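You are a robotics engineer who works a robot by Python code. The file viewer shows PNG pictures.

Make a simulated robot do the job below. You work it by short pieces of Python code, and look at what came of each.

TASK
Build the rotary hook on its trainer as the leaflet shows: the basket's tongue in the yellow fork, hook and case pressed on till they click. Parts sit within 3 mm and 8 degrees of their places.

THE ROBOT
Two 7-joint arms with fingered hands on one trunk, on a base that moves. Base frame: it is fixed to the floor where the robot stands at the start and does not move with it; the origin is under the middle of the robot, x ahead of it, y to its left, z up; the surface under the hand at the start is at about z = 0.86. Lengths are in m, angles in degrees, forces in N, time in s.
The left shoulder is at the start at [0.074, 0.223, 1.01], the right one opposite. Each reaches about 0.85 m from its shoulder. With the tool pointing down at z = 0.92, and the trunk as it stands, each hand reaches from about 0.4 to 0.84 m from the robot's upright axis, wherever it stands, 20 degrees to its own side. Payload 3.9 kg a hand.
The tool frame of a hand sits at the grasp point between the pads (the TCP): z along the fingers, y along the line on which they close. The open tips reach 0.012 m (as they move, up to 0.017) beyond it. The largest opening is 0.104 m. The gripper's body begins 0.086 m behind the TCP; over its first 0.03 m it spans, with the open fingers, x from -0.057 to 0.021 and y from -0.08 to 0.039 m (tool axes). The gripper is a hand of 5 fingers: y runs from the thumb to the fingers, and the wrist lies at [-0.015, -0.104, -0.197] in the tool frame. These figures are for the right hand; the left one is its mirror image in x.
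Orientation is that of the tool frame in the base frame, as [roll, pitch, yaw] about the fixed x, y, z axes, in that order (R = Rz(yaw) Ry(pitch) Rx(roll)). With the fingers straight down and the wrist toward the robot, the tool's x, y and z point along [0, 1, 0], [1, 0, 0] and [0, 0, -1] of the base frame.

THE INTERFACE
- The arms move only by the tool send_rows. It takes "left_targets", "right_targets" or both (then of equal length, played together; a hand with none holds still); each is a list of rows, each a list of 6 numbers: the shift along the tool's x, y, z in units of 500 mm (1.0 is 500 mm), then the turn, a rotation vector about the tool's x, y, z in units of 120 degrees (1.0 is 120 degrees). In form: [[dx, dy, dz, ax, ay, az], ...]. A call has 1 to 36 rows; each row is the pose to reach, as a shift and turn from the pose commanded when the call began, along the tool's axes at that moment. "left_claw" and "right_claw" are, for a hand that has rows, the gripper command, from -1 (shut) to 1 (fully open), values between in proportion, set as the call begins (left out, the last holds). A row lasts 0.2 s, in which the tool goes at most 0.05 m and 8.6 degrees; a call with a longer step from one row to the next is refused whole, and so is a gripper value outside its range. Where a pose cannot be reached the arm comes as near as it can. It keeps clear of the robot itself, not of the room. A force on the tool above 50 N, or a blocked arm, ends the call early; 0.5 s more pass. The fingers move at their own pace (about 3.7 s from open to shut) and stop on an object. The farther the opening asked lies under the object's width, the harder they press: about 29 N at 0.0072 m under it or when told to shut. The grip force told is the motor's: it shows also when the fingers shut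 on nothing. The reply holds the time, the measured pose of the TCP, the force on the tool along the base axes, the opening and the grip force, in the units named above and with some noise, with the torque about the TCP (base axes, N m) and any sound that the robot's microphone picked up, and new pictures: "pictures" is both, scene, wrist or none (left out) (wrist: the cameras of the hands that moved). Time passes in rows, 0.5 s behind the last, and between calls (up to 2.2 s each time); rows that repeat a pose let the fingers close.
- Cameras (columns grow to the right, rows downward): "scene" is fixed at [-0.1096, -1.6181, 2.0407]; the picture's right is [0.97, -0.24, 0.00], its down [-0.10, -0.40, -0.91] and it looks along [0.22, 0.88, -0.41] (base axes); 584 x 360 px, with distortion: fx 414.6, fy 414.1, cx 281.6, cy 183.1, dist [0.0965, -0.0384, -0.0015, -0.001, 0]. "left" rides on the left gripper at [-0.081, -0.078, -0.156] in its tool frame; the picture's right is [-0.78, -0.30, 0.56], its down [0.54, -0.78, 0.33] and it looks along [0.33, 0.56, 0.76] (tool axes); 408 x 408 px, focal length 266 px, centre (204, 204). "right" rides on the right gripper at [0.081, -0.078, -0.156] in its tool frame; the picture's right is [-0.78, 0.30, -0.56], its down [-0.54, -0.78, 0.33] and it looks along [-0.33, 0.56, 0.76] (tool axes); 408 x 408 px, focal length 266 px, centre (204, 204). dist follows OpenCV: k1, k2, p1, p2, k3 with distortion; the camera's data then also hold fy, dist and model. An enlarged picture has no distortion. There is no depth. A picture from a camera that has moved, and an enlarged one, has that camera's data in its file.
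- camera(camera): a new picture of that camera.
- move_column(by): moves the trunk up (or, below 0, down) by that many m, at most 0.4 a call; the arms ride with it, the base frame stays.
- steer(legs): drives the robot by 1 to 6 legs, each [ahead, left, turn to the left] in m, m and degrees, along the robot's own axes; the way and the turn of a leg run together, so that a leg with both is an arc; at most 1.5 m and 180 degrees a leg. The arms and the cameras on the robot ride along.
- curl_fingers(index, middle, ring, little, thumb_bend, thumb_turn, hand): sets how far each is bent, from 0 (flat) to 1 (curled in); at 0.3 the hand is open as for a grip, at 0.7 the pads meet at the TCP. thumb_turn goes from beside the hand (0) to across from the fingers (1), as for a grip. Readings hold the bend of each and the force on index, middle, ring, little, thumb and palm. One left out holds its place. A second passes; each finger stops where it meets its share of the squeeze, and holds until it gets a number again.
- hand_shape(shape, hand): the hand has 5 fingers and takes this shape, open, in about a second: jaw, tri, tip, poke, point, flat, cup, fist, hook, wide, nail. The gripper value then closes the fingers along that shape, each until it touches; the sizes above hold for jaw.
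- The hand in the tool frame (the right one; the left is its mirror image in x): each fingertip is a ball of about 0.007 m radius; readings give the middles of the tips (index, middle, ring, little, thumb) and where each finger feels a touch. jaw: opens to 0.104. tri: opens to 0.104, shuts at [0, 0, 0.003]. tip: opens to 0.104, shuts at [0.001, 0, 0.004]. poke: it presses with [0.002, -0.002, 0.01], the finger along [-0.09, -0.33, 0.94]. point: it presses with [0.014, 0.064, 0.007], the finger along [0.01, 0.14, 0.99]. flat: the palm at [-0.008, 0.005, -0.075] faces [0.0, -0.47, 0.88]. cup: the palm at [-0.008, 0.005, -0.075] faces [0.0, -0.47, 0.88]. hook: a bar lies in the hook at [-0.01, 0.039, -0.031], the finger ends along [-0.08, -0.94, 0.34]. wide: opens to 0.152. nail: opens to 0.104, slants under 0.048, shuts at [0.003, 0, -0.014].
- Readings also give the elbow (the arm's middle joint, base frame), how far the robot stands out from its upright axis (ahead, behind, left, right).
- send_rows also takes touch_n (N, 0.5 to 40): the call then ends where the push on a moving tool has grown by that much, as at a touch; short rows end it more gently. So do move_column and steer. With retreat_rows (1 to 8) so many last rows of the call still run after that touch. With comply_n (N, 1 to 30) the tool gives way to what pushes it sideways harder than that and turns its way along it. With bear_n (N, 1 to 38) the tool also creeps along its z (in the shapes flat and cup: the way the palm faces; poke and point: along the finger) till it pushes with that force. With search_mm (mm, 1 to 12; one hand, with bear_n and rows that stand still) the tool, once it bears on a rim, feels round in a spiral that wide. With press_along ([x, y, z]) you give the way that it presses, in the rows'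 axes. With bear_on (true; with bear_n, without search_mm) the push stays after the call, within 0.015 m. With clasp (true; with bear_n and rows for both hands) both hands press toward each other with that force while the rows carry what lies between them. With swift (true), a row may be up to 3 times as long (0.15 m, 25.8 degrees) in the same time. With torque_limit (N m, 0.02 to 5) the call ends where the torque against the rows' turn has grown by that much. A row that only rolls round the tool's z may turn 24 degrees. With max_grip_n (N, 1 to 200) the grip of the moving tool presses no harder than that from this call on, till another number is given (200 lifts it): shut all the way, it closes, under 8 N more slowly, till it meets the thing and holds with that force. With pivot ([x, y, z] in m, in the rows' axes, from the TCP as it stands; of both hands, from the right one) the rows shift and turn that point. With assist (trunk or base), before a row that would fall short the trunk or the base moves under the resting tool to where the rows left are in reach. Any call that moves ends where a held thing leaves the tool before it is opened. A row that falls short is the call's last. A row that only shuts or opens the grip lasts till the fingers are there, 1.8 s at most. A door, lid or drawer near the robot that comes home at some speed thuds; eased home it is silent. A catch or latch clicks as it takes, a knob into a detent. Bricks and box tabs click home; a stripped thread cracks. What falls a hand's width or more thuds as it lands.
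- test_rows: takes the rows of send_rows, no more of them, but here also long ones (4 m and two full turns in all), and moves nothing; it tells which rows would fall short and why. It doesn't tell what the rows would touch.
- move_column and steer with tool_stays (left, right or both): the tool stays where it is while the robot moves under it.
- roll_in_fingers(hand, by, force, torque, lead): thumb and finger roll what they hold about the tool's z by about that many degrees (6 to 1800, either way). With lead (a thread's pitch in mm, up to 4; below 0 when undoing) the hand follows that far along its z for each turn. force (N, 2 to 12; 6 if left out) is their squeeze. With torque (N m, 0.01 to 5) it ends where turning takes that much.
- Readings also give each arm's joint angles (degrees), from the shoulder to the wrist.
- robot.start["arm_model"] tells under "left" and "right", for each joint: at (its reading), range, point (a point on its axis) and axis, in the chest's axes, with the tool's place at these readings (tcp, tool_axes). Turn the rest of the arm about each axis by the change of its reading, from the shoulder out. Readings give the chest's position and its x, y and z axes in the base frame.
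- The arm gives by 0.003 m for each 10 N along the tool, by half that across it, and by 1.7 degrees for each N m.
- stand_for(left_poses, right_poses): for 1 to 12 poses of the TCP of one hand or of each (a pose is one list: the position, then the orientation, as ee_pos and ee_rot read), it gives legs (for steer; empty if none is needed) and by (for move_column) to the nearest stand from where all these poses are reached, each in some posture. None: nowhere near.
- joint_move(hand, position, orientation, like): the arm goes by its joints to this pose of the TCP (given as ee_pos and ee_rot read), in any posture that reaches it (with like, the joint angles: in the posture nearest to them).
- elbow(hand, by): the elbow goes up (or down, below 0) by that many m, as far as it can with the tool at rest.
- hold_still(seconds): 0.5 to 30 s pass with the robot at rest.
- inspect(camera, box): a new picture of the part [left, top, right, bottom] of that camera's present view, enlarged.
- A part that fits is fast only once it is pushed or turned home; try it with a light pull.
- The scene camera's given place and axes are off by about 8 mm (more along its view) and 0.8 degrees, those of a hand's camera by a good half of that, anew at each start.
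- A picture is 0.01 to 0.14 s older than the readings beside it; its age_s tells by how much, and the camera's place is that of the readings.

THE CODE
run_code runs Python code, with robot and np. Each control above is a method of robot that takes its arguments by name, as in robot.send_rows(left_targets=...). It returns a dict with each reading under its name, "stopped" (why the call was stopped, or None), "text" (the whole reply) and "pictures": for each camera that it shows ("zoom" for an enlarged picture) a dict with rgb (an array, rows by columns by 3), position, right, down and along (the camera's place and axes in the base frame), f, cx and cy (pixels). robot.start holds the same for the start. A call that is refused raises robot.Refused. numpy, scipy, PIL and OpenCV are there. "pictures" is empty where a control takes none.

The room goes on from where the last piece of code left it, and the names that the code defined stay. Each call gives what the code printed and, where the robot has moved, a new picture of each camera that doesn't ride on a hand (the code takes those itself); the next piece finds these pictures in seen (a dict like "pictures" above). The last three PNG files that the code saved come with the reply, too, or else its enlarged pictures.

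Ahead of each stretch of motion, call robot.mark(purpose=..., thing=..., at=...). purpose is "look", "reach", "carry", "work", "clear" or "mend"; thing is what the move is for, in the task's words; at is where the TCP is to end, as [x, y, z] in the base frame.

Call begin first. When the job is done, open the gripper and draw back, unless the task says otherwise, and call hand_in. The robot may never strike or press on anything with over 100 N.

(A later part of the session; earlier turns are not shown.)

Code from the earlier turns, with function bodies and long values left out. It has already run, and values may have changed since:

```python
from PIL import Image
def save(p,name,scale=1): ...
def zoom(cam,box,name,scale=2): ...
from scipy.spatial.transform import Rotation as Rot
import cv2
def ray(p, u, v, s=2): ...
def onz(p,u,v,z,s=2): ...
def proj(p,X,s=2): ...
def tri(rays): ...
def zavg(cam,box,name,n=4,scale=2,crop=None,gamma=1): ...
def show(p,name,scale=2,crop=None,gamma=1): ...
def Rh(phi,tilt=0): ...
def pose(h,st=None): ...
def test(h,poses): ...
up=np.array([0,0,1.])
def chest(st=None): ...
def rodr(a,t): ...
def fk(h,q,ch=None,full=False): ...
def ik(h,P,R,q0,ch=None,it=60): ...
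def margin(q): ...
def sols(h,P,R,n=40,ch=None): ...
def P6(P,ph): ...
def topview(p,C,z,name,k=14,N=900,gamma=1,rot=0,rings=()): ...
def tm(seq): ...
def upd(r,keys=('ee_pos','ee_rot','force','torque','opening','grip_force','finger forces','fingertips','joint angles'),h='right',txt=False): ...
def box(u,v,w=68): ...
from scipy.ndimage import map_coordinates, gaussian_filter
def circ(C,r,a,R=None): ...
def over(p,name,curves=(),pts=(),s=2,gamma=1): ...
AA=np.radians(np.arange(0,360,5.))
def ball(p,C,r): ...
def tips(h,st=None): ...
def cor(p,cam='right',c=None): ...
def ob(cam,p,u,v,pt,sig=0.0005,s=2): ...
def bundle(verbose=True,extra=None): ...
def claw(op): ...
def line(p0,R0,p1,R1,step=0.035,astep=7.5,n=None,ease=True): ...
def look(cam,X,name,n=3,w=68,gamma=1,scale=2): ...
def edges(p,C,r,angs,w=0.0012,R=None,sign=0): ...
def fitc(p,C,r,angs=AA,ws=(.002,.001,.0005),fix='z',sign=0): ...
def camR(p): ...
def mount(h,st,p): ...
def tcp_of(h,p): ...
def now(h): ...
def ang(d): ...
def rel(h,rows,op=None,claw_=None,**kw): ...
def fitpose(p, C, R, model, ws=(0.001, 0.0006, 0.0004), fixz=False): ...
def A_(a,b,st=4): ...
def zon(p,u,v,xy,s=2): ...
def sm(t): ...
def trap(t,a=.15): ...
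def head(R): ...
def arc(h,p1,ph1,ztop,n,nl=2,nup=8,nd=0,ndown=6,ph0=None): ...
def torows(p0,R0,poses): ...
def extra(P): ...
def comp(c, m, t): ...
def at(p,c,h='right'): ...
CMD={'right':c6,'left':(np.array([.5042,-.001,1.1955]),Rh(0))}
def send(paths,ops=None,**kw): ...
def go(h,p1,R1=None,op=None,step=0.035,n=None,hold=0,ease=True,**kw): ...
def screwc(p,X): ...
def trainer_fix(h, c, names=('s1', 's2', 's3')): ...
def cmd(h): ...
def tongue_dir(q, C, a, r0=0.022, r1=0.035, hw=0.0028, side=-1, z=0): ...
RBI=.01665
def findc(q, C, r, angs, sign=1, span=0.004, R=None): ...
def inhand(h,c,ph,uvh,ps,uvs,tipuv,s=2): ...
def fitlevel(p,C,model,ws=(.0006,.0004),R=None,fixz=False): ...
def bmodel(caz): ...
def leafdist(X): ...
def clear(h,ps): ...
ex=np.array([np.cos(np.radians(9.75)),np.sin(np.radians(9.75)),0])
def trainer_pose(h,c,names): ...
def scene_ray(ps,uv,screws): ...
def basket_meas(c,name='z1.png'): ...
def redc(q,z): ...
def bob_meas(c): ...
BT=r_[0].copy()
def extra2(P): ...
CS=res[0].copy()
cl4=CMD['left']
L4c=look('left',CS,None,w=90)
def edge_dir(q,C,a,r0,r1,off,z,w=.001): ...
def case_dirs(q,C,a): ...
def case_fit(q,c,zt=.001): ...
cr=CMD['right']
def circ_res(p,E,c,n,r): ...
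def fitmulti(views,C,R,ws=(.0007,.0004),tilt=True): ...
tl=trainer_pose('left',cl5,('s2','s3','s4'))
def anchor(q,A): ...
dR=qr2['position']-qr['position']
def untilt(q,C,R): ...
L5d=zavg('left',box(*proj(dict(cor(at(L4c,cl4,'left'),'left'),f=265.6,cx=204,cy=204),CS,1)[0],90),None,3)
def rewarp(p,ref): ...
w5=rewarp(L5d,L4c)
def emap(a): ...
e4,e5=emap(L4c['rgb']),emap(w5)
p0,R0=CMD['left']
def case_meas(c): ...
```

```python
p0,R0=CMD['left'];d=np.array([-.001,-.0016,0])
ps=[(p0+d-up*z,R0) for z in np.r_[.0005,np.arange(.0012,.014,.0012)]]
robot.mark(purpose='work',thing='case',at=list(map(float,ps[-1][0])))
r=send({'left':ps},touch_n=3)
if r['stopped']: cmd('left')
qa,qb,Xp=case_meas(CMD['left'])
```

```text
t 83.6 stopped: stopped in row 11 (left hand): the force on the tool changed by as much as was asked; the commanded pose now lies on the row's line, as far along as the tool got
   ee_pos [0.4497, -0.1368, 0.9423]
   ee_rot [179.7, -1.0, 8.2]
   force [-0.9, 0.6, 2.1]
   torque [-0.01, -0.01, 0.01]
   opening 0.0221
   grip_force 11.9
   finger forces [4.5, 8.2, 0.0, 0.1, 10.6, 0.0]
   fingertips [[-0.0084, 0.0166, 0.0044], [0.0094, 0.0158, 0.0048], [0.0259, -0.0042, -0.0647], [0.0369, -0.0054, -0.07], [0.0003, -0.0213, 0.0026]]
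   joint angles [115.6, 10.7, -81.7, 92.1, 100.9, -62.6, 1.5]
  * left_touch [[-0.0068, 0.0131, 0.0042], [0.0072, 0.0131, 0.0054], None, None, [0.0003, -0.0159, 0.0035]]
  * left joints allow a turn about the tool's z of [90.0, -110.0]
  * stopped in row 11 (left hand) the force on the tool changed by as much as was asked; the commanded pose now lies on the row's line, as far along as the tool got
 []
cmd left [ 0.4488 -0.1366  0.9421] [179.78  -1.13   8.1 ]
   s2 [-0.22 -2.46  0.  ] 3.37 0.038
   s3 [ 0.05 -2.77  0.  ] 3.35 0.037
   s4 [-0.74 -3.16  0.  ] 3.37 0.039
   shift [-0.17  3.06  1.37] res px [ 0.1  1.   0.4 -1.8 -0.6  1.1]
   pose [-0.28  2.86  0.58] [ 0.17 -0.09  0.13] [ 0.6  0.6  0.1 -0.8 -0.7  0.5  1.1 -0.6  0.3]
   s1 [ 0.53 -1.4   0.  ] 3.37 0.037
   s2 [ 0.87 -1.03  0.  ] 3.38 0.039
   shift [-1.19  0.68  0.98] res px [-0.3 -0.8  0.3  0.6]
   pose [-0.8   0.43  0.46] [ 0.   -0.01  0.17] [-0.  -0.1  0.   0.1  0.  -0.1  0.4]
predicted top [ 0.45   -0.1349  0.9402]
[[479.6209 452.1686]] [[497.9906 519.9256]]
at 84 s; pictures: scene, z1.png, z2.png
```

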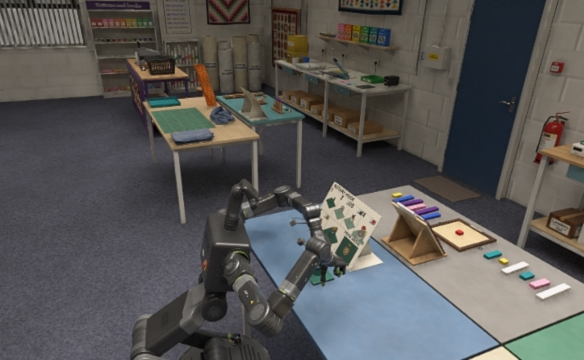

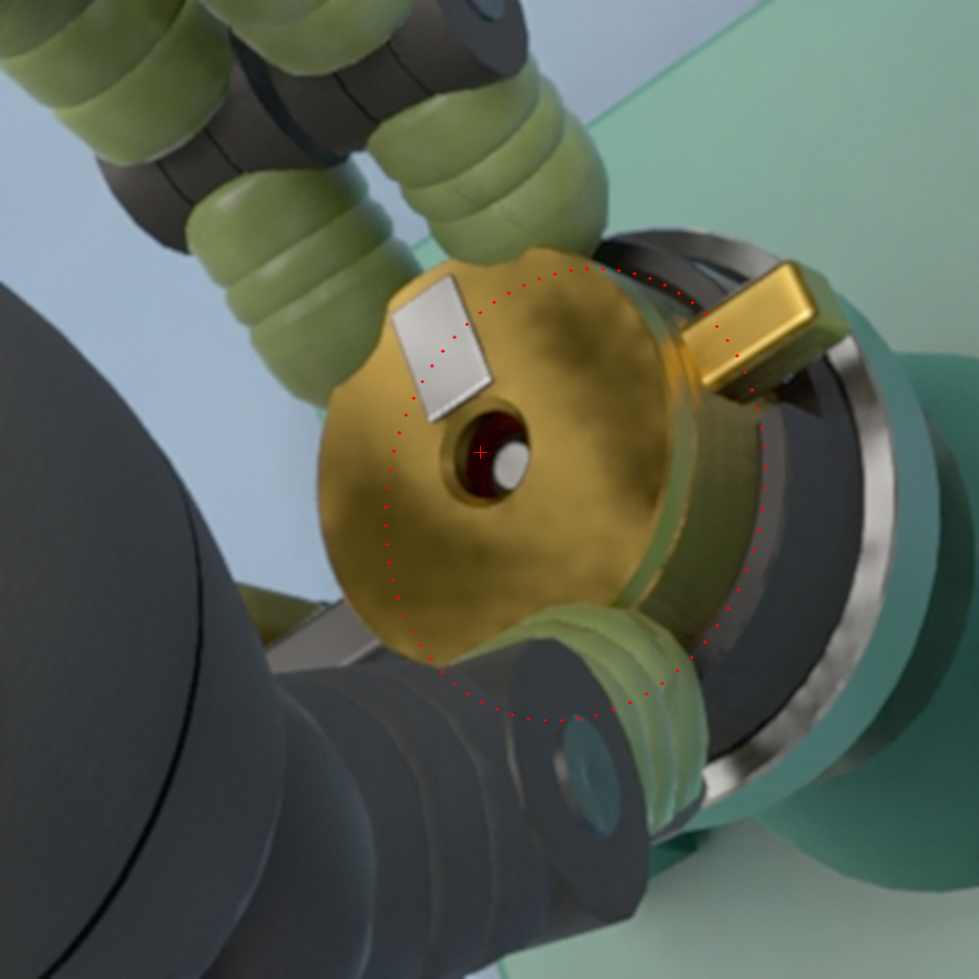

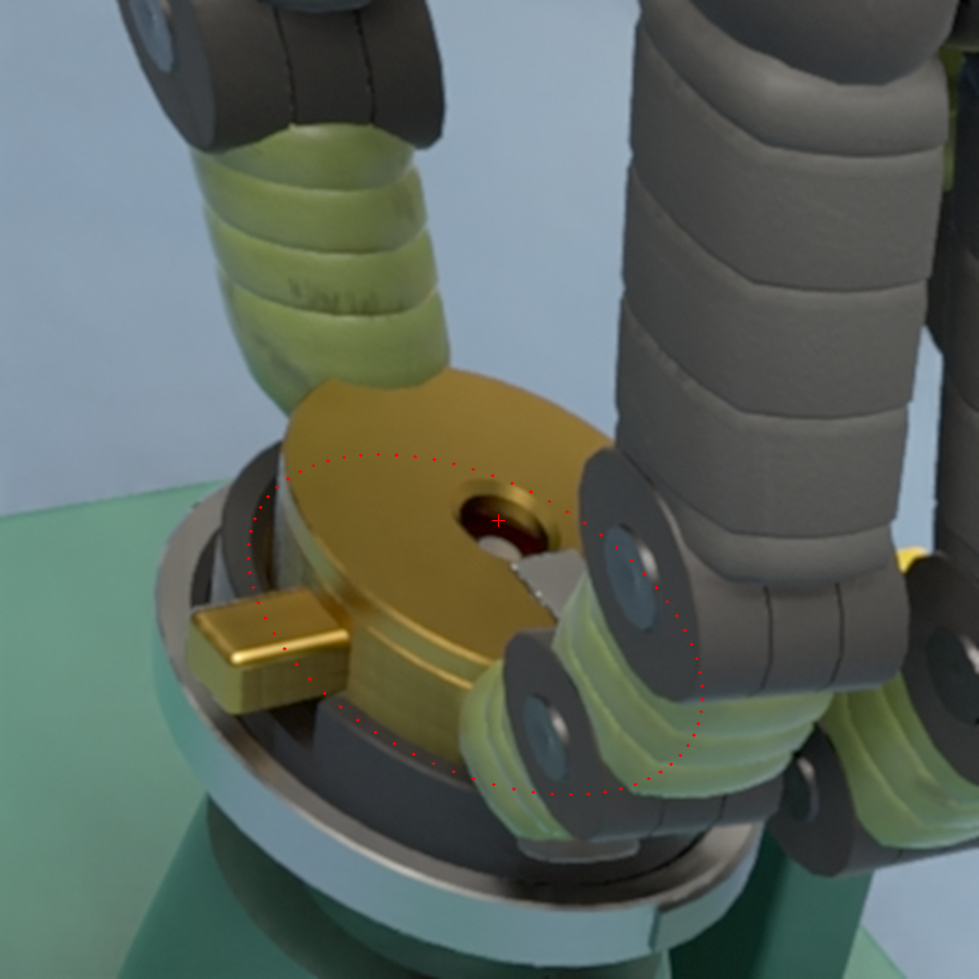

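```python
t=trainer_pose('left',CMD['left'],('s2','s3','s4'))
NP=BT-.018*ex
a=cor(at(look('left',NP,'z3.png',w=68,gamma=.5,scale=2.4,n=5),t,'left'),'left')
topview(a,BT-.012*ex,BT[2],'z1.png',k=24,rot=190.85,gamma=.5);topview(qb,BT-.012*ex,BT[2],'z2.png',k=24,rot=190.85,gamma=.5)
```

```text
s2 [-0.22 -2.46  0.  ] 3.37 0.04
   s3 [ 0.05 -2.78  0.  ] 3.36 0.039
   s4 [-0.73 -3.16  0.  ] 3.37 0.038
   shift [-0.17  3.06  1.36] res px [ 0.1  1.   0.4 -1.8 -0.5  1.1]
   pose [-0.28  2.87  0.58] [ 0.17 -0.09  0.13] [ 0.6  0.6  0.1 -0.8 -0.7  0.5  1.1 -0.6  0.3]
at 84 s; pictures: z3.png, z1.png, z2.png
```

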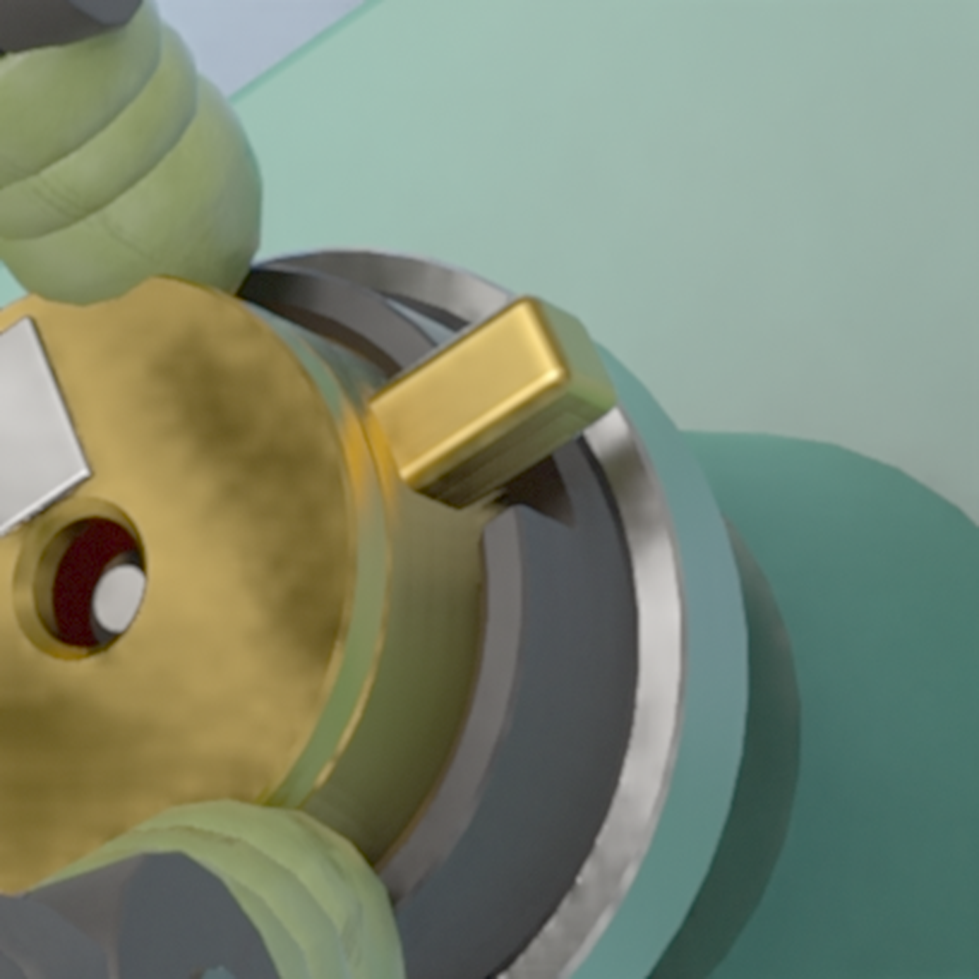

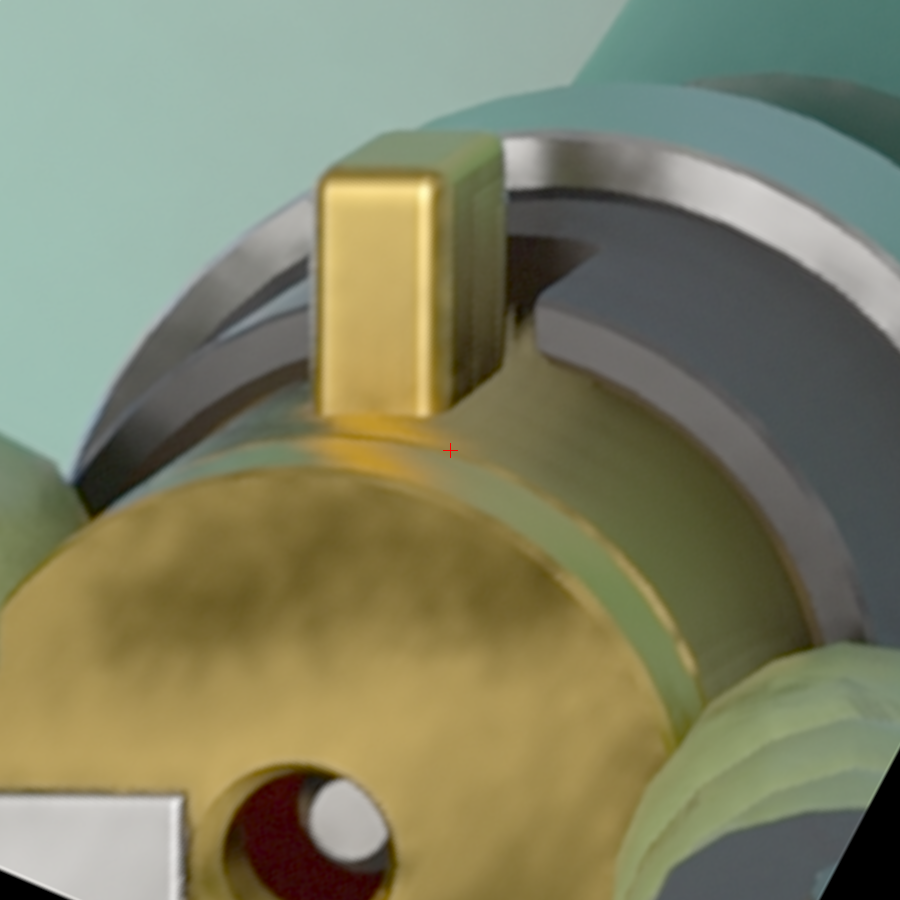

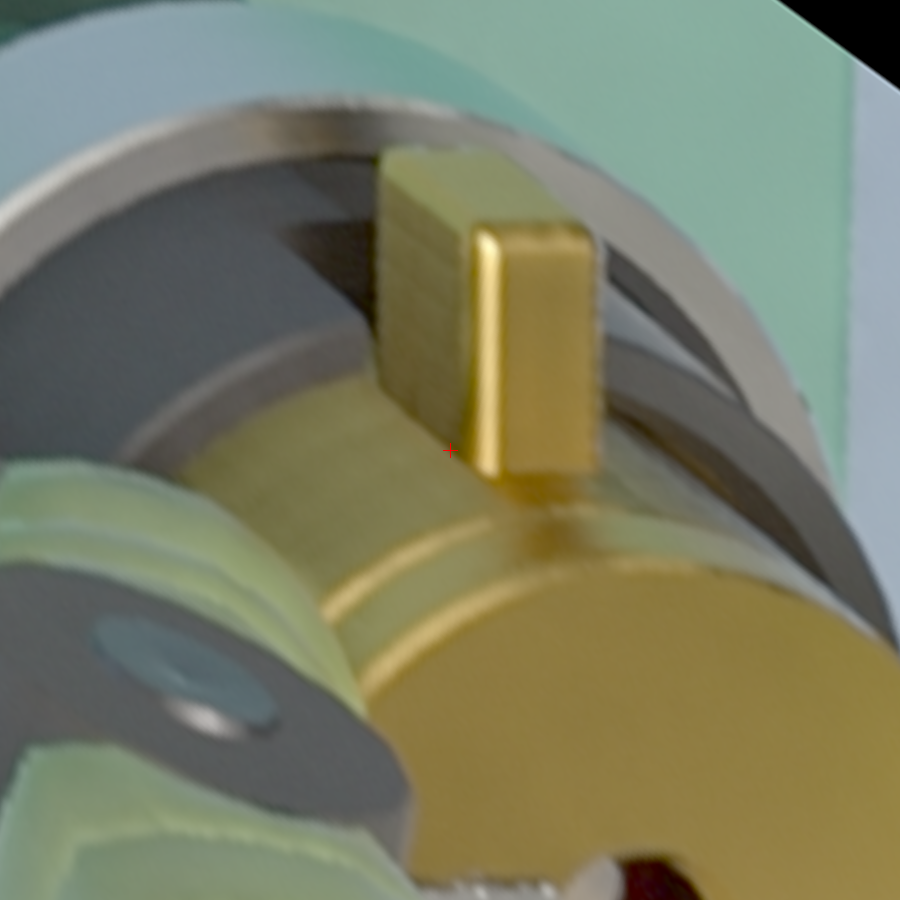

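```python
p0,R0=CMD['left'];R1=Rot.from_rotvec(np.radians([0,0,-.7]))*R0;d=np.array([0,.0002,0])
ps=[(p0+d-up*z,R1) for z in(.0003,.001,.002,.003,.004)]
r=send({'left':ps},touch_n=7)
if r['stopped']: cmd('left')
qa,qb,Xp=case_meas(CMD['left'])
```

```text
t 84.8 stopped: None
   ee_pos [0.451, -0.1367, 0.9418]
   ee_rot [179.6, -1.1, 7.4]
   force [0.7, -0.9, 6.6]
   torque [-0.07, -0.08, 0.01]
   opening 0.0222
   grip_force 12.0
   finger forces [4.4, 13.3, 0.1, 0.1, 11.4, 0.0]
   fingertips [[-0.0084, 0.0166, 0.0044], [0.0089, 0.0163, 0.0029], [0.0259, -0.0042, -0.0647], [0.0369, -0.0054, -0.07], [0.0003, -0.0213, 0.0026]]
   joint angles [115.2, 10.7, -81.5, 91.9, 101.1, -62.6, 0.6]
  * left_touch [[-0.0057, 0.0128, 0.004], [0.0072, 0.0133, 0.0072], None, None, [0.0001, -0.016, 0.003]]
  * left joints allow a turn about the tool's z of [90.0, -120.0]
 []
   s2 [-1.29  0.02  0.  ] 3.31 0.037
   s3 [-0.69 -2.    0.  ] 3.3 0.04
   s4 [-2.82 -2.62  0.  ] 3.33 0.038
   shift [0.   2.6  4.79] res px [-0.2  1.   0.4 -1.7 -0.3  1.1]
   pose [-0.09  2.43  4.  ] [ 0.15 -0.09  0.14] [ 0.5  0.5  0.2 -0.7 -0.6  0.4  1.  -0.6  0.3]
   s1 [ 0.5  -1.73  0.  ] 3.37 0.033
   s2 [ 0.91 -1.3   0.  ] 3.38 0.036
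   shift [-1.31  0.84  1.24] res px [-0.4 -0.9  0.3  0.7]
   pose [-0.87  0.55  0.76] [ 0.   -0.01  0.2 ] [-0.1 -0.1  0.   0.1  0.  -0.1  0.5]
predicted top [ 0.4502 -0.1351  0.9396]
[[469.7809 442.3286]] [[503.6041 532.3468]]
at 85 s; pictures: scene, z1.png, z2.png
```

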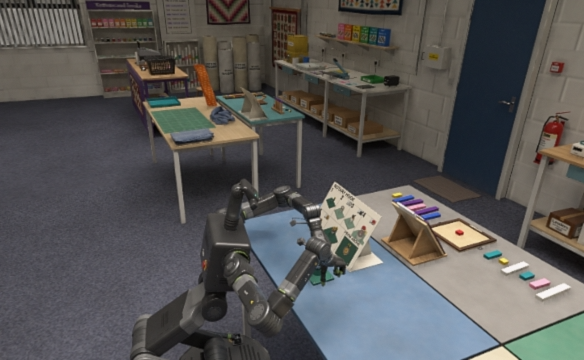

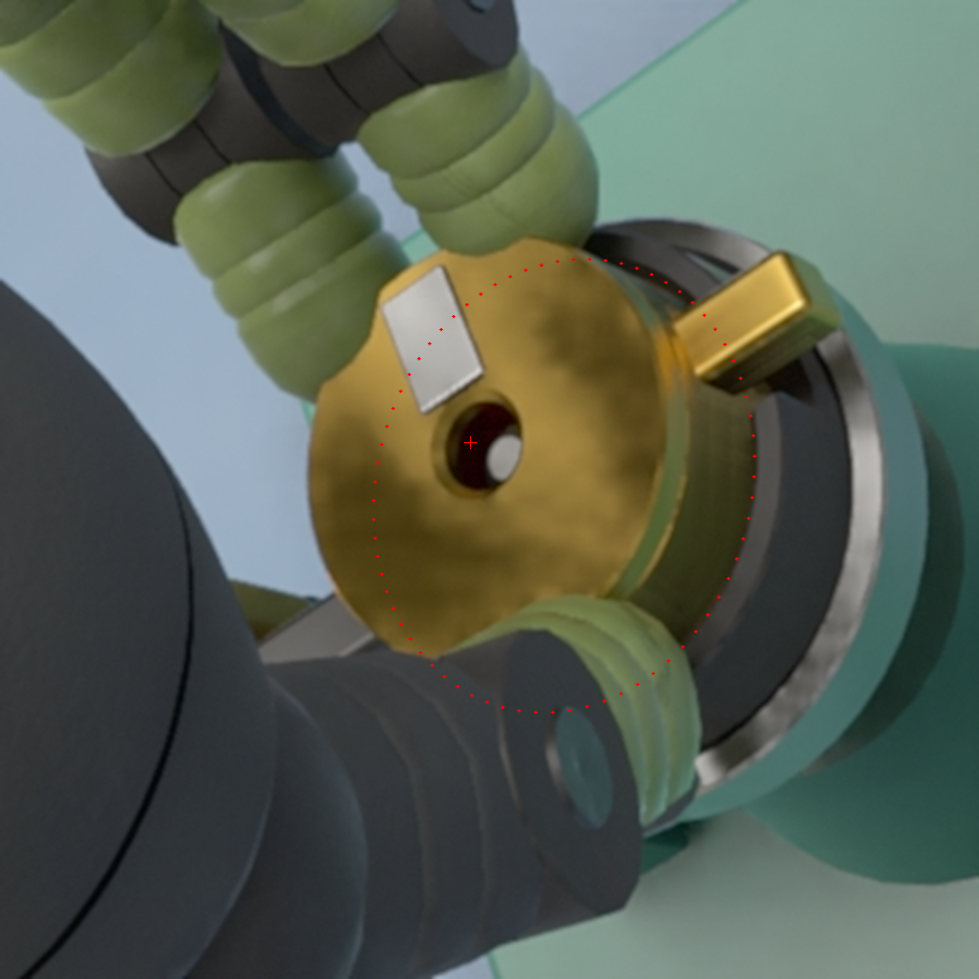

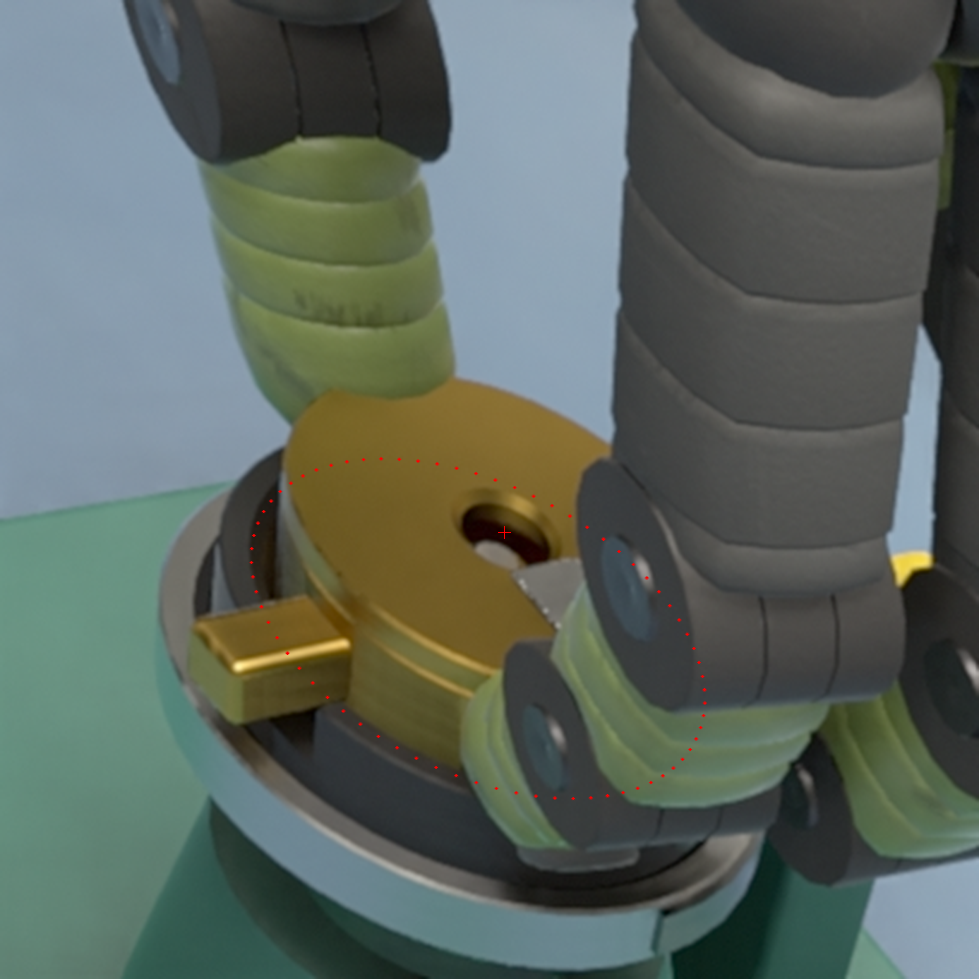

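```python
p0,R0=CMD['left'];R1=Rh(head(R0))
ps=[(p0+.002*up,R0),(p0+.004*up,R0),(p0+.005*up,R0)]+line(p0+.005*up,R0,np.r_[p0[:2],.955],R1,n=3)
robot.mark(purpose='reach',thing='case',at=list(map(float,ps[-1][0])))
r=send({'left':ps},{'left':.036})
```

```text
t 86.7 stopped: None
   ee_pos [0.4488, -0.1359, 0.9543]
   ee_rot [-179.9, -0.1, 7.4]
   force [0.0, 0.4, 0.5]
   torque [0.03, -0.04, -0.05]
   opening 0.0378
   grip_force 0.0
   finger forces [0.0, 0.0, 0.0, 0.1, 0.0, 0.0]
   fingertips [[-0.0085, 0.025, 0.0042], [0.009, 0.0247, 0.0038], [0.0248, -0.007, -0.0561], [0.0362, -0.008, -0.0631], [0.0006, -0.0263, 0.0033]]
   joint angles [116.2, 9.9, -80.2, 90.2, 103.0, -64.8, 0.1]
  * left joints allow a turn about the tool's z of [90.0, -110.0]
 []
at 87 s; pictures: scene
```

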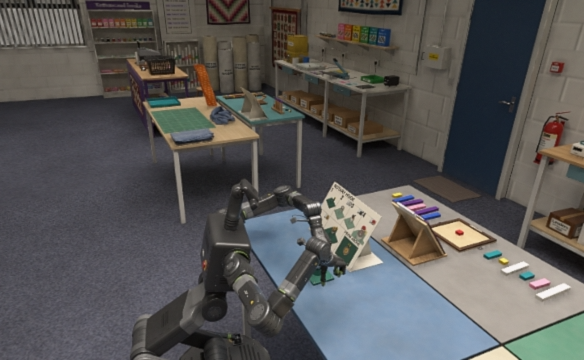

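```python
qa,qb,Xp=case_meas(CMD['left'])
```

```text
s2 [ 1.55 -2.43  0.  ] 3.4 0.041
   s3 [ 1.53 -2.15  0.  ] 3.37 0.04
   s4 [ 0.77 -2.36  0.  ] 3.38 0.038
   shift [-1.48  2.37  0.61] res px [ 1.9  1.5  0.5 -1.6 -2.3  0.6]
   pose [-1.79  1.91 -0.16] [ 0.29 -0.17  0.  ] [ 1.1  1.2  0.5 -1.6 -1.4  0.7  1.9 -1.2  0. ]
   s1 [ 0.39 -1.55  0.  ] 3.37 0.031
   s2 [ 0.79 -1.15  0.  ] 3.38 0.038
   shift [-1.18  0.7   1.2 ] res px [-0.3 -0.8  0.3  0.7]
   pose [-0.77  0.43  0.69] [ 0.   -0.01  0.18] [-0.1 -0.1  0.   0.1  0.  -0.1  0.5]
predicted top [ 0.4484 -0.1356  0.9523]
[[391.3009 403.2086]] [[500.7584 409.6404]]
at 87 s; pictures: z1.png, z2.png
```

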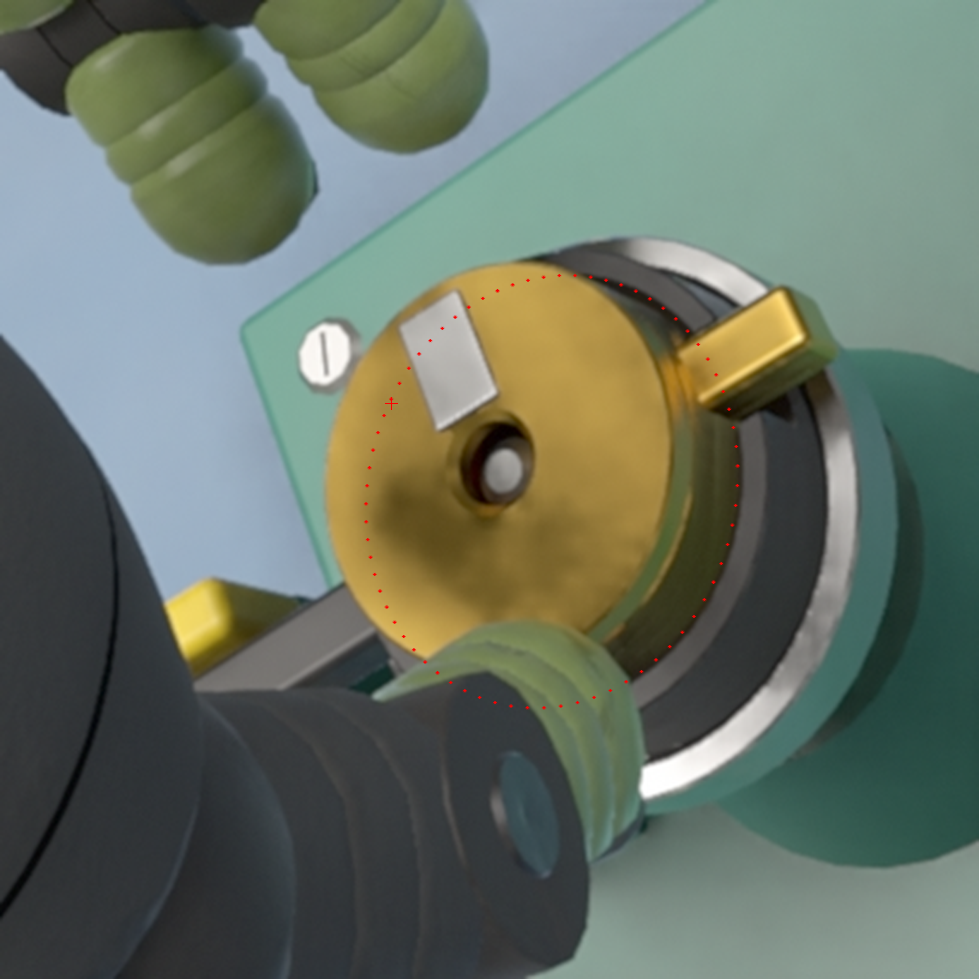

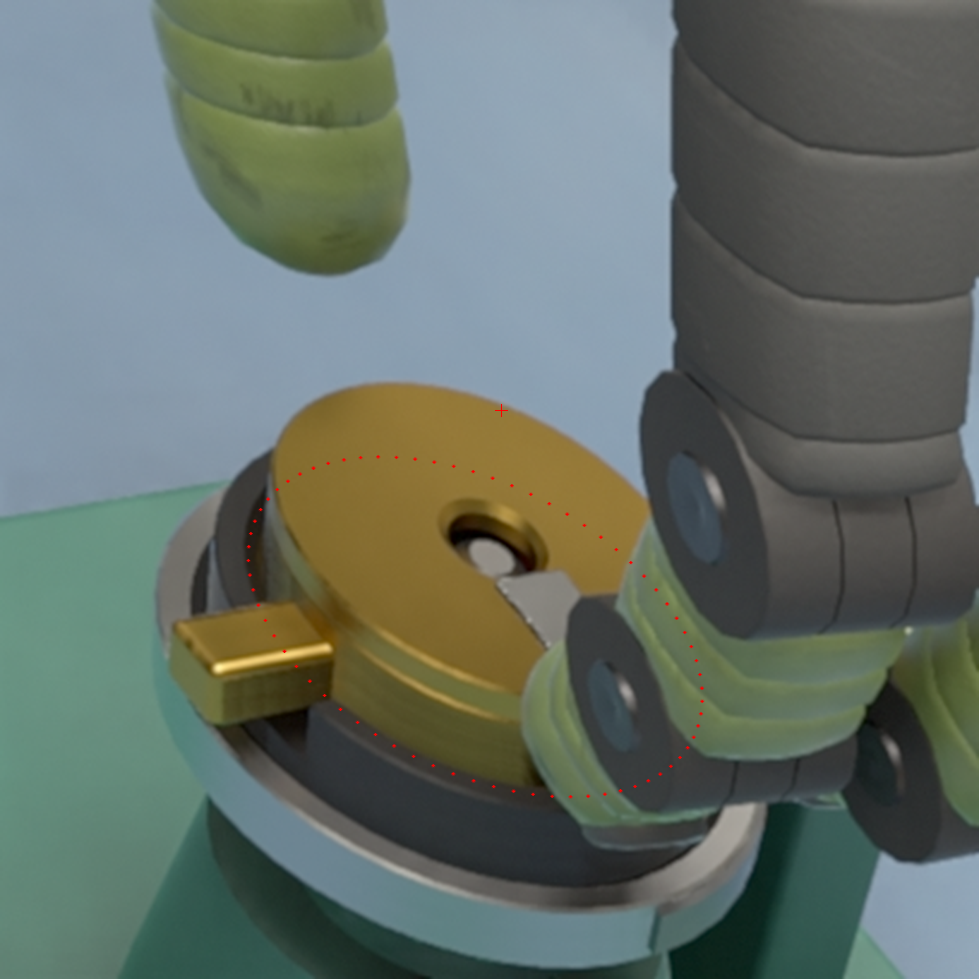

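```python
X0,e=tri([ray(qa,490,462,2.4),ray(qb,493,537,2.4)]);print('case top',X0,e,'pin',tri([ray(qa,502,469,2.4),ray(qb,490,559,2.4)]))
p0,R0=CMD['left']
robot.mark(purpose='work',thing='case',at=[float(BT[0]),float(BT[1]),.947])
r=go('left',p0+[.0016,.0012,-.002],op=0,n=7,ease=False,max_grip_n=8)
r=robot.send_rows(left_targets=[[0]*6]*8,bear_n=12);upd(r,h='left')
```

```text
case top [ 0.4498 -0.1344  0.938 ] [np.float64(0.0003367742847044411), np.float64(0.0003367742847045171)] pin (array([ 0.45  , -0.1344,  0.9357]), [np.float64(0.00018307155594127786), np.float64(0.00018307155594135844)])
t 89.8 stopped: None
   ee_pos [0.4512, -0.1348, 0.9543]
   ee_rot [-179.9, -0.1, 7.4]
   force [0.1, 0.6, 0.2]
   torque [0.02, 0.01, 0.03]
   opening 0.0001
   grip_force 3.0
   finger forces [0.0, 0.1, 0.0, 0.0, 0.1, 0.0]
   fingertips [[-0.0082, 0.0031, 0.0036], [0.0091, 0.003, 0.0034], [0.0248, -0.0065, -0.0598], [0.0362, -0.0076, -0.067], [-0.0001, -0.0063, 0.0026]]
   joint angles [115.9, 10.3, -80.1, 90.2, 103.0, -64.9, -0.3]
  * left joints allow a turn about the tool's z of [90.0, -110.0]
 []
t 91.6 stopped: None
   ee_pos [0.4504, -0.1348, 0.9502]
   ee_rot [-179.9, -0.1, 7.5]
   force [-0.1, 3.2, 10.4]
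   torque [0.16, 0.04, -0.03]
   opening 0.0001
   grip_force 8.2
   finger forces [0.0, 0.1, 0.1, 0.0, 16.8, 0.0]
   fingertips [[-0.0084, 0.0024, 0.0028], [0.0084, 0.002, 0.0027], [0.0247, -0.0041, -0.0653], [0.0367, -0.0049, -0.0696], [0.0003, -0.0057, 0.0016]]
   joint angles [115.4, 10.2, -80.3, 90.1, 102.5, -64.7, -0.4]
  * left_mean force [-0.06, 3.13, 9.96]
  * left_touch [None, None, None, None, [-0.0024, -0.0061, 0.0077]]
  * right_mean force [-0.02, -0.13, -0.06]
  * left joints allow a turn about the tool's z of [90.0, -120.0]
  * heard snap
at 92 s; pictures: scene
```

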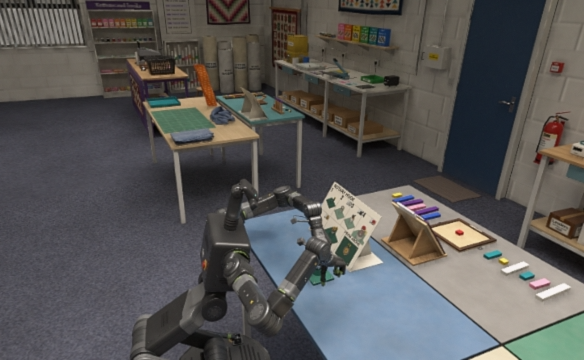

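```python
cmd('left');p0,R0=CMD['left']
look('right',BT+.015*up,'z3.png',w=80,scale=2.4,gamma=.7)
robot.mark(purpose='clear',thing='case',at=[float(p0[0]),float(p0[1]),.957])
r=go('left',np.r_[p0[:2],.955],n=2)
r=go('left',np.r_[p0[:2],.957],op=.04,n=7,ease=False)
qa,qb,Xp=case_meas(CMD['left'])
```

```text
cmd left [ 0.4505 -0.1351  0.944 ] [180.    0.    7.4]
t 92.5 stopped: None
   ee_pos [0.4501, -0.1351, 0.9543]
   ee_rot [-179.9, -0.1, 7.4]
   force [0.2, -0.4, 0.3]
   torque [-0.03, 0.0, 0.03]
   opening 0.0001
   grip_force 8.2
   finger forces [0.0, 0.0, 0.0, 0.1, 0.1, 0.0]
   fingertips [[-0.0084, 0.0024, 0.0028], [0.0084, 0.002, 0.0027], [0.0247, -0.0041, -0.0653], [0.0367, -0.0049, -0.0696], [-0.0004, -0.0046, 0.0017]]
   joint angles [115.8, 10.2, -79.7, 90.1, 102.8, -65.3, -0.2]
  * left joints allow a turn about the tool's z of [90.0, -110.0]
 []
t 95.3 stopped: None
   ee_pos [0.4494, -0.1355, 0.9579]
   ee_rot [-179.9, -0.1, 7.4]
   force [0.3, -0.1, -0.7]
   torque [0.04, 0.0, -0.01]
   opening 0.0397
   grip_force 0.1
   finger forces [0.0, 0.0, 0.0, 0.0, 0.0, 0.1]
   fingertips [[-0.0087, 0.0267, 0.0033], [0.0087, 0.0271, 0.0042], [0.0251, -0.007, -0.0556], [0.0355, -0.0078, -0.062], [0.0002, -0.0275, 0.0025]]
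   joint angles [116.0, 10.1, -79.5, 89.9, 103.0, -65.5, -0.2]
  * left joints allow a turn about the tool's z of [90.0, -110.0]
 []
   s2 [ 1.41 -2.4   0.  ] 3.38 0.035
   s3 [ 1.49 -2.71  0.  ] 3.36 0.039
   s4 [ 0.28 -2.98  0.  ] 3.36 0.04
   shift [-1.62  3.03  1.88] res px [ 1.9  1.4  0.5 -1.6 -2.2  0.5]
   pose [-1.93  2.58  1.13] [ 0.28 -0.16 -0.  ] [ 1.   1.2  0.5 -1.5 -1.4  0.7  1.9 -1.1 -0. ]
   s1 [ 0.41 -1.54  0.  ] 3.37 0.026
   s2 [ 0.83 -1.14  0.  ] 3.37 0.03
   shift [-1.24  0.66  1.26] res px [-0.3 -0.8  0.3  0.7]
   pose [-0.83  0.39  0.76] [ 0.   -0.01  0.18] [-0.1 -0.1  0.   0.1  0.  -0.1  0.5]
predicted top [ 0.45   -0.1337  0.9556]
[[371.8609 432.4886]] [[512.8808 354.3898]]
at 95 s; pictures: scene, z3.png, z1.png, z2.png
```

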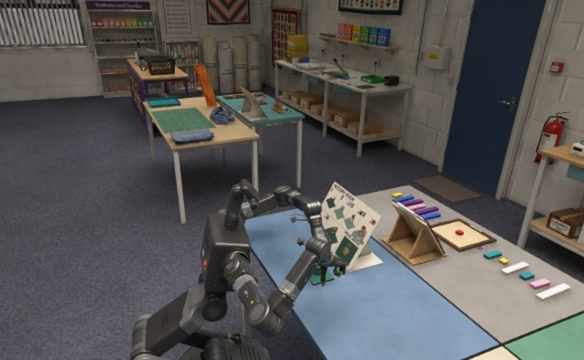

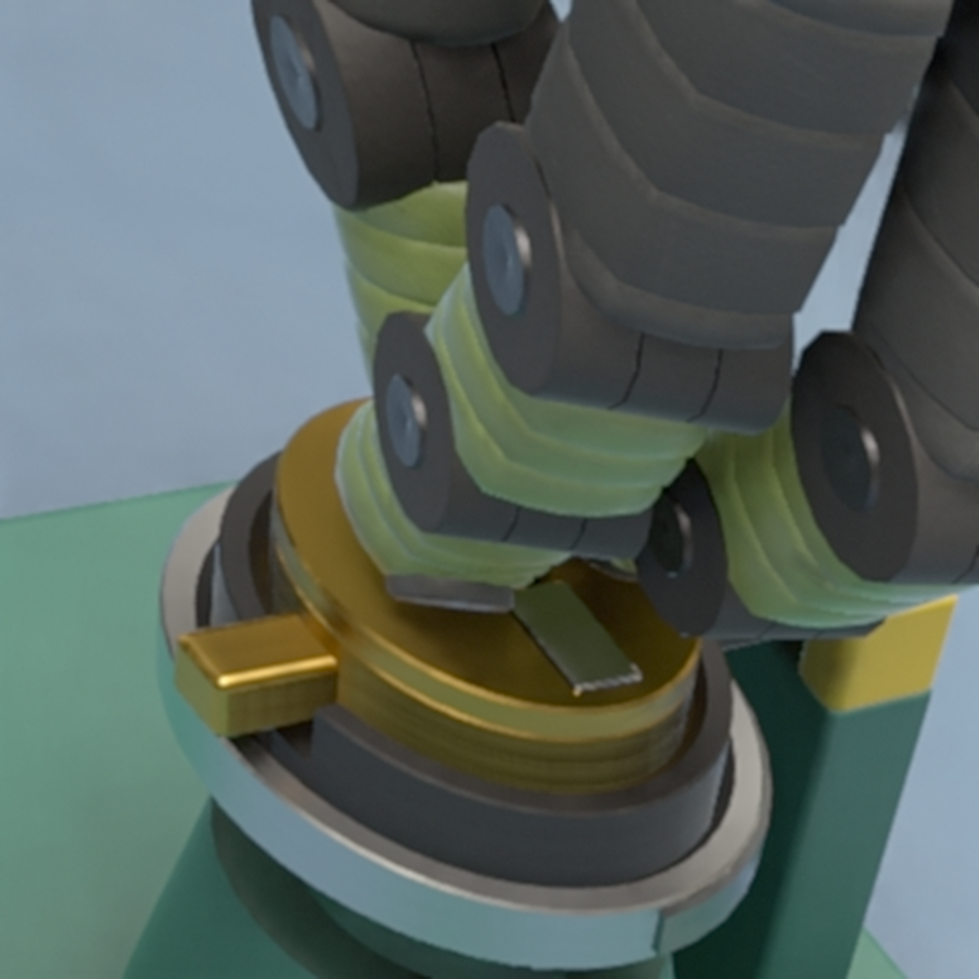

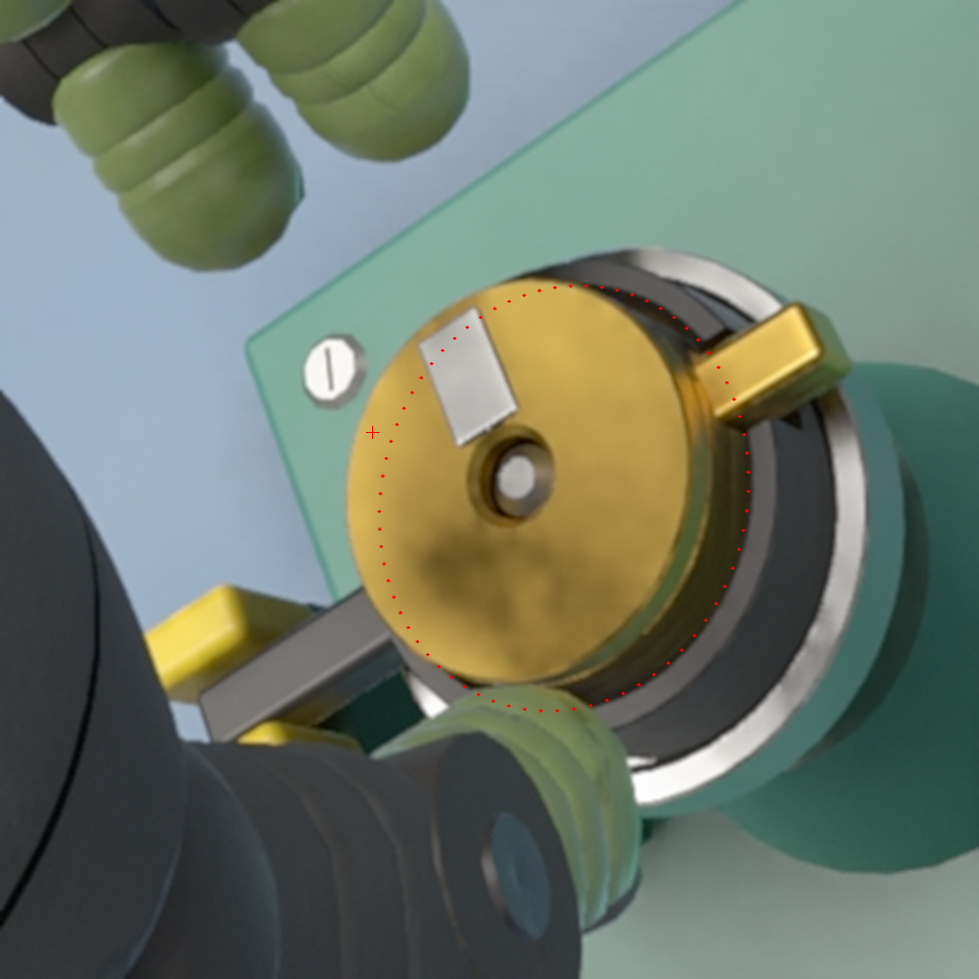

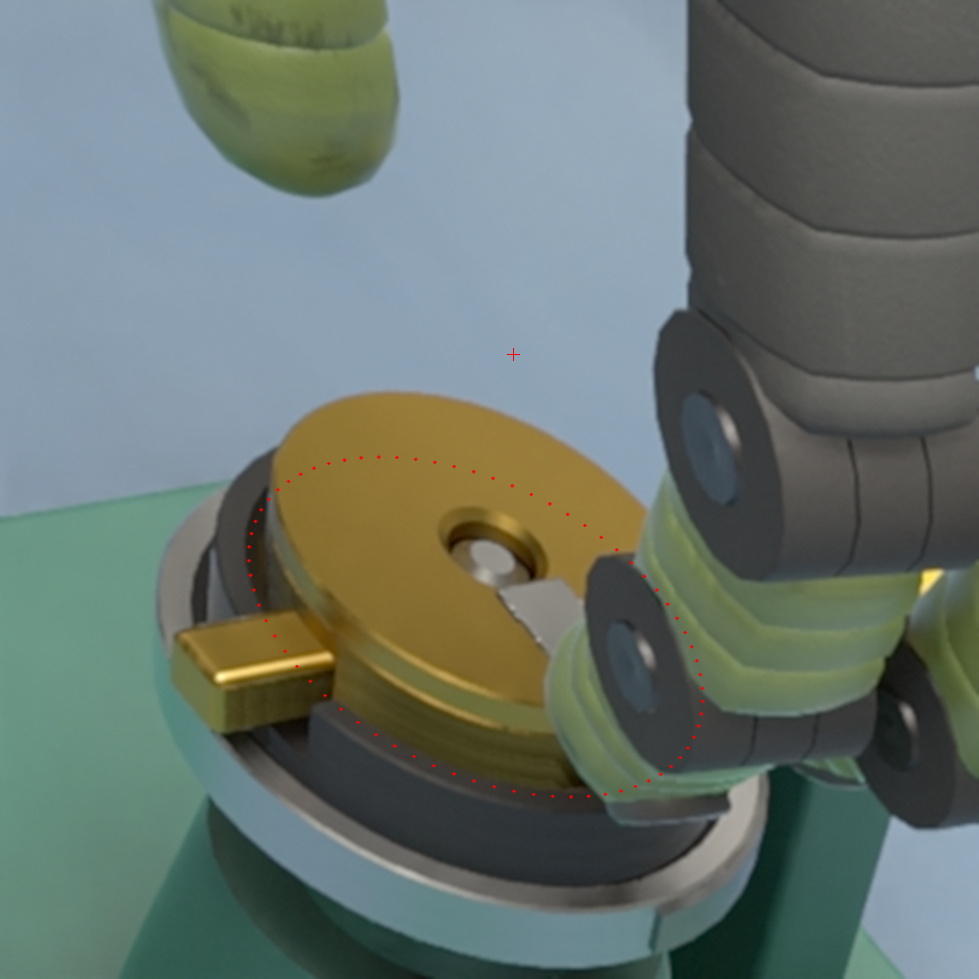

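```python
X1,e=tri([ray(qa,511,474,2.4),ray(qb,492,546,2.4)]);print('case top',X1,e,'pin',tri([ray(qa,515,477,2.4),ray(qb,491,558,2.4)]))
Rref=look('right',BT+.015*up,None,w=80)
p0,R0=CMD['left'];G=np.array([p0[0]-.0004,p0[1]-.0009,.9422])
robot.mark(purpose='reach',thing='case',at=list(map(float,G)))
r=go('left',G,op=.034,n=5,touch_n=3)
if r['stopped']: cmd('left')
r=send({'left':[CMD['left']]*5},{'left':0},max_grip_n=8)
qa,qb,Xp=case_meas(CMD['left'])
```

```text
case top [ 0.4499 -0.1342  0.9369] [np.float64(0.0003227233076418895), np.float64(0.00032272330764187564)] pin (array([ 0.4501, -0.1343,  0.9357]), [np.float64(0.00018176759288845832), np.float64(0.00018176759288834323)])
t 96.6 stopped: None
   ee_pos [0.4504, -0.1356, 0.942]
   ee_rot [-179.9, -0.1, 7.4]
   force [0.3, 0.7, -0.4]
   torque [-0.01, 0.01, -0.02]
   opening 0.0326
   grip_force 0.0
   finger forces [0.0, 0.0, 0.1, 0.0, 0.0, 0.1]
   fingertips [[-0.0092, 0.0241, 0.0037], [0.007, 0.0234, 0.0042], [0.0245, -0.0068, -0.0558], [0.0373, -0.0084, -0.0623], [0.0003, -0.0248, 0.0027]]
   joint angles [114.5, 10.4, -80.4, 91.0, 101.4, -64.3, 0.2]
  * left joints allow a turn about the tool's z of [90.0, -120.0]
 []
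t 98.4 stopped: None
   ee_pos [0.4503, -0.1356, 0.9422]
   ee_rot [-179.8, -0.1, 7.4]
   force [-0.9, 1.6, 2.0]
   torque [0.03, 0.0, 0.0]
   opening 0.0237
   grip_force 8.1
   finger forces [3.7, 1.9, 0.1, 0.0, 7.4, 0.0]
   fingertips [[-0.0093, 0.0183, 0.004], [0.0091, 0.0182, 0.003], [0.0239, -0.0061, -0.0636], [0.036, -0.0069, -0.0688], [0.0, -0.0204, 0.0023]]
   joint angles [114.5, 10.3, -80.4, 90.9, 101.4, -64.3, 0.1]
  * left_mean force [-0.44, 0.74, 0.57]
  * left_touch [[-0.0056, 0.0129, 0.0037], [0.0061, 0.0126, 0.0039], None, None, [-0.0007, -0.0149, 0.0043]]
  * right_mean force [-0.02, 0.01, 0.13]
  * left joints allow a turn about the tool's z of [90.0, -120.0]
 []
   s2 [ 0.66 -3.66  0.  ] 3.38 0.041
   s3 [ 0.68 -3.63  0.  ] 3.36 0.038
   s4 [-0.32 -3.89  0.  ] 3.36 0.041
   shift [-0.72  3.91  1.17] res px [ 2.   1.6  0.6 -1.8 -2.4  0.6]
   pose [-1.01  3.49  0.42] [ 0.32 -0.18  0.01] [ 1.1  1.2  0.4 -1.5 -1.4  0.7  2.1 -1.2  0. ]
   s1 [ 0.46 -1.7   0.  ] 3.37 0.041
   s2 [ 0.85 -1.29  0.  ] 3.38 0.038
   shift [-1.24  0.85  1.18] res px [-0.4 -0.8  0.3  0.7]
   pose [-0.81  0.58  0.68] [ 0.   -0.01  0.19] [-0.1 -0.1  0.   0.1  0.  -0.1  0.5]
predicted top [ 0.4505 -0.1337  0.9401]
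[[459.9409 471.8486]] [[497.6912 512.2945]]
at 98 s; pictures: scene, z1.png, z2.png
```

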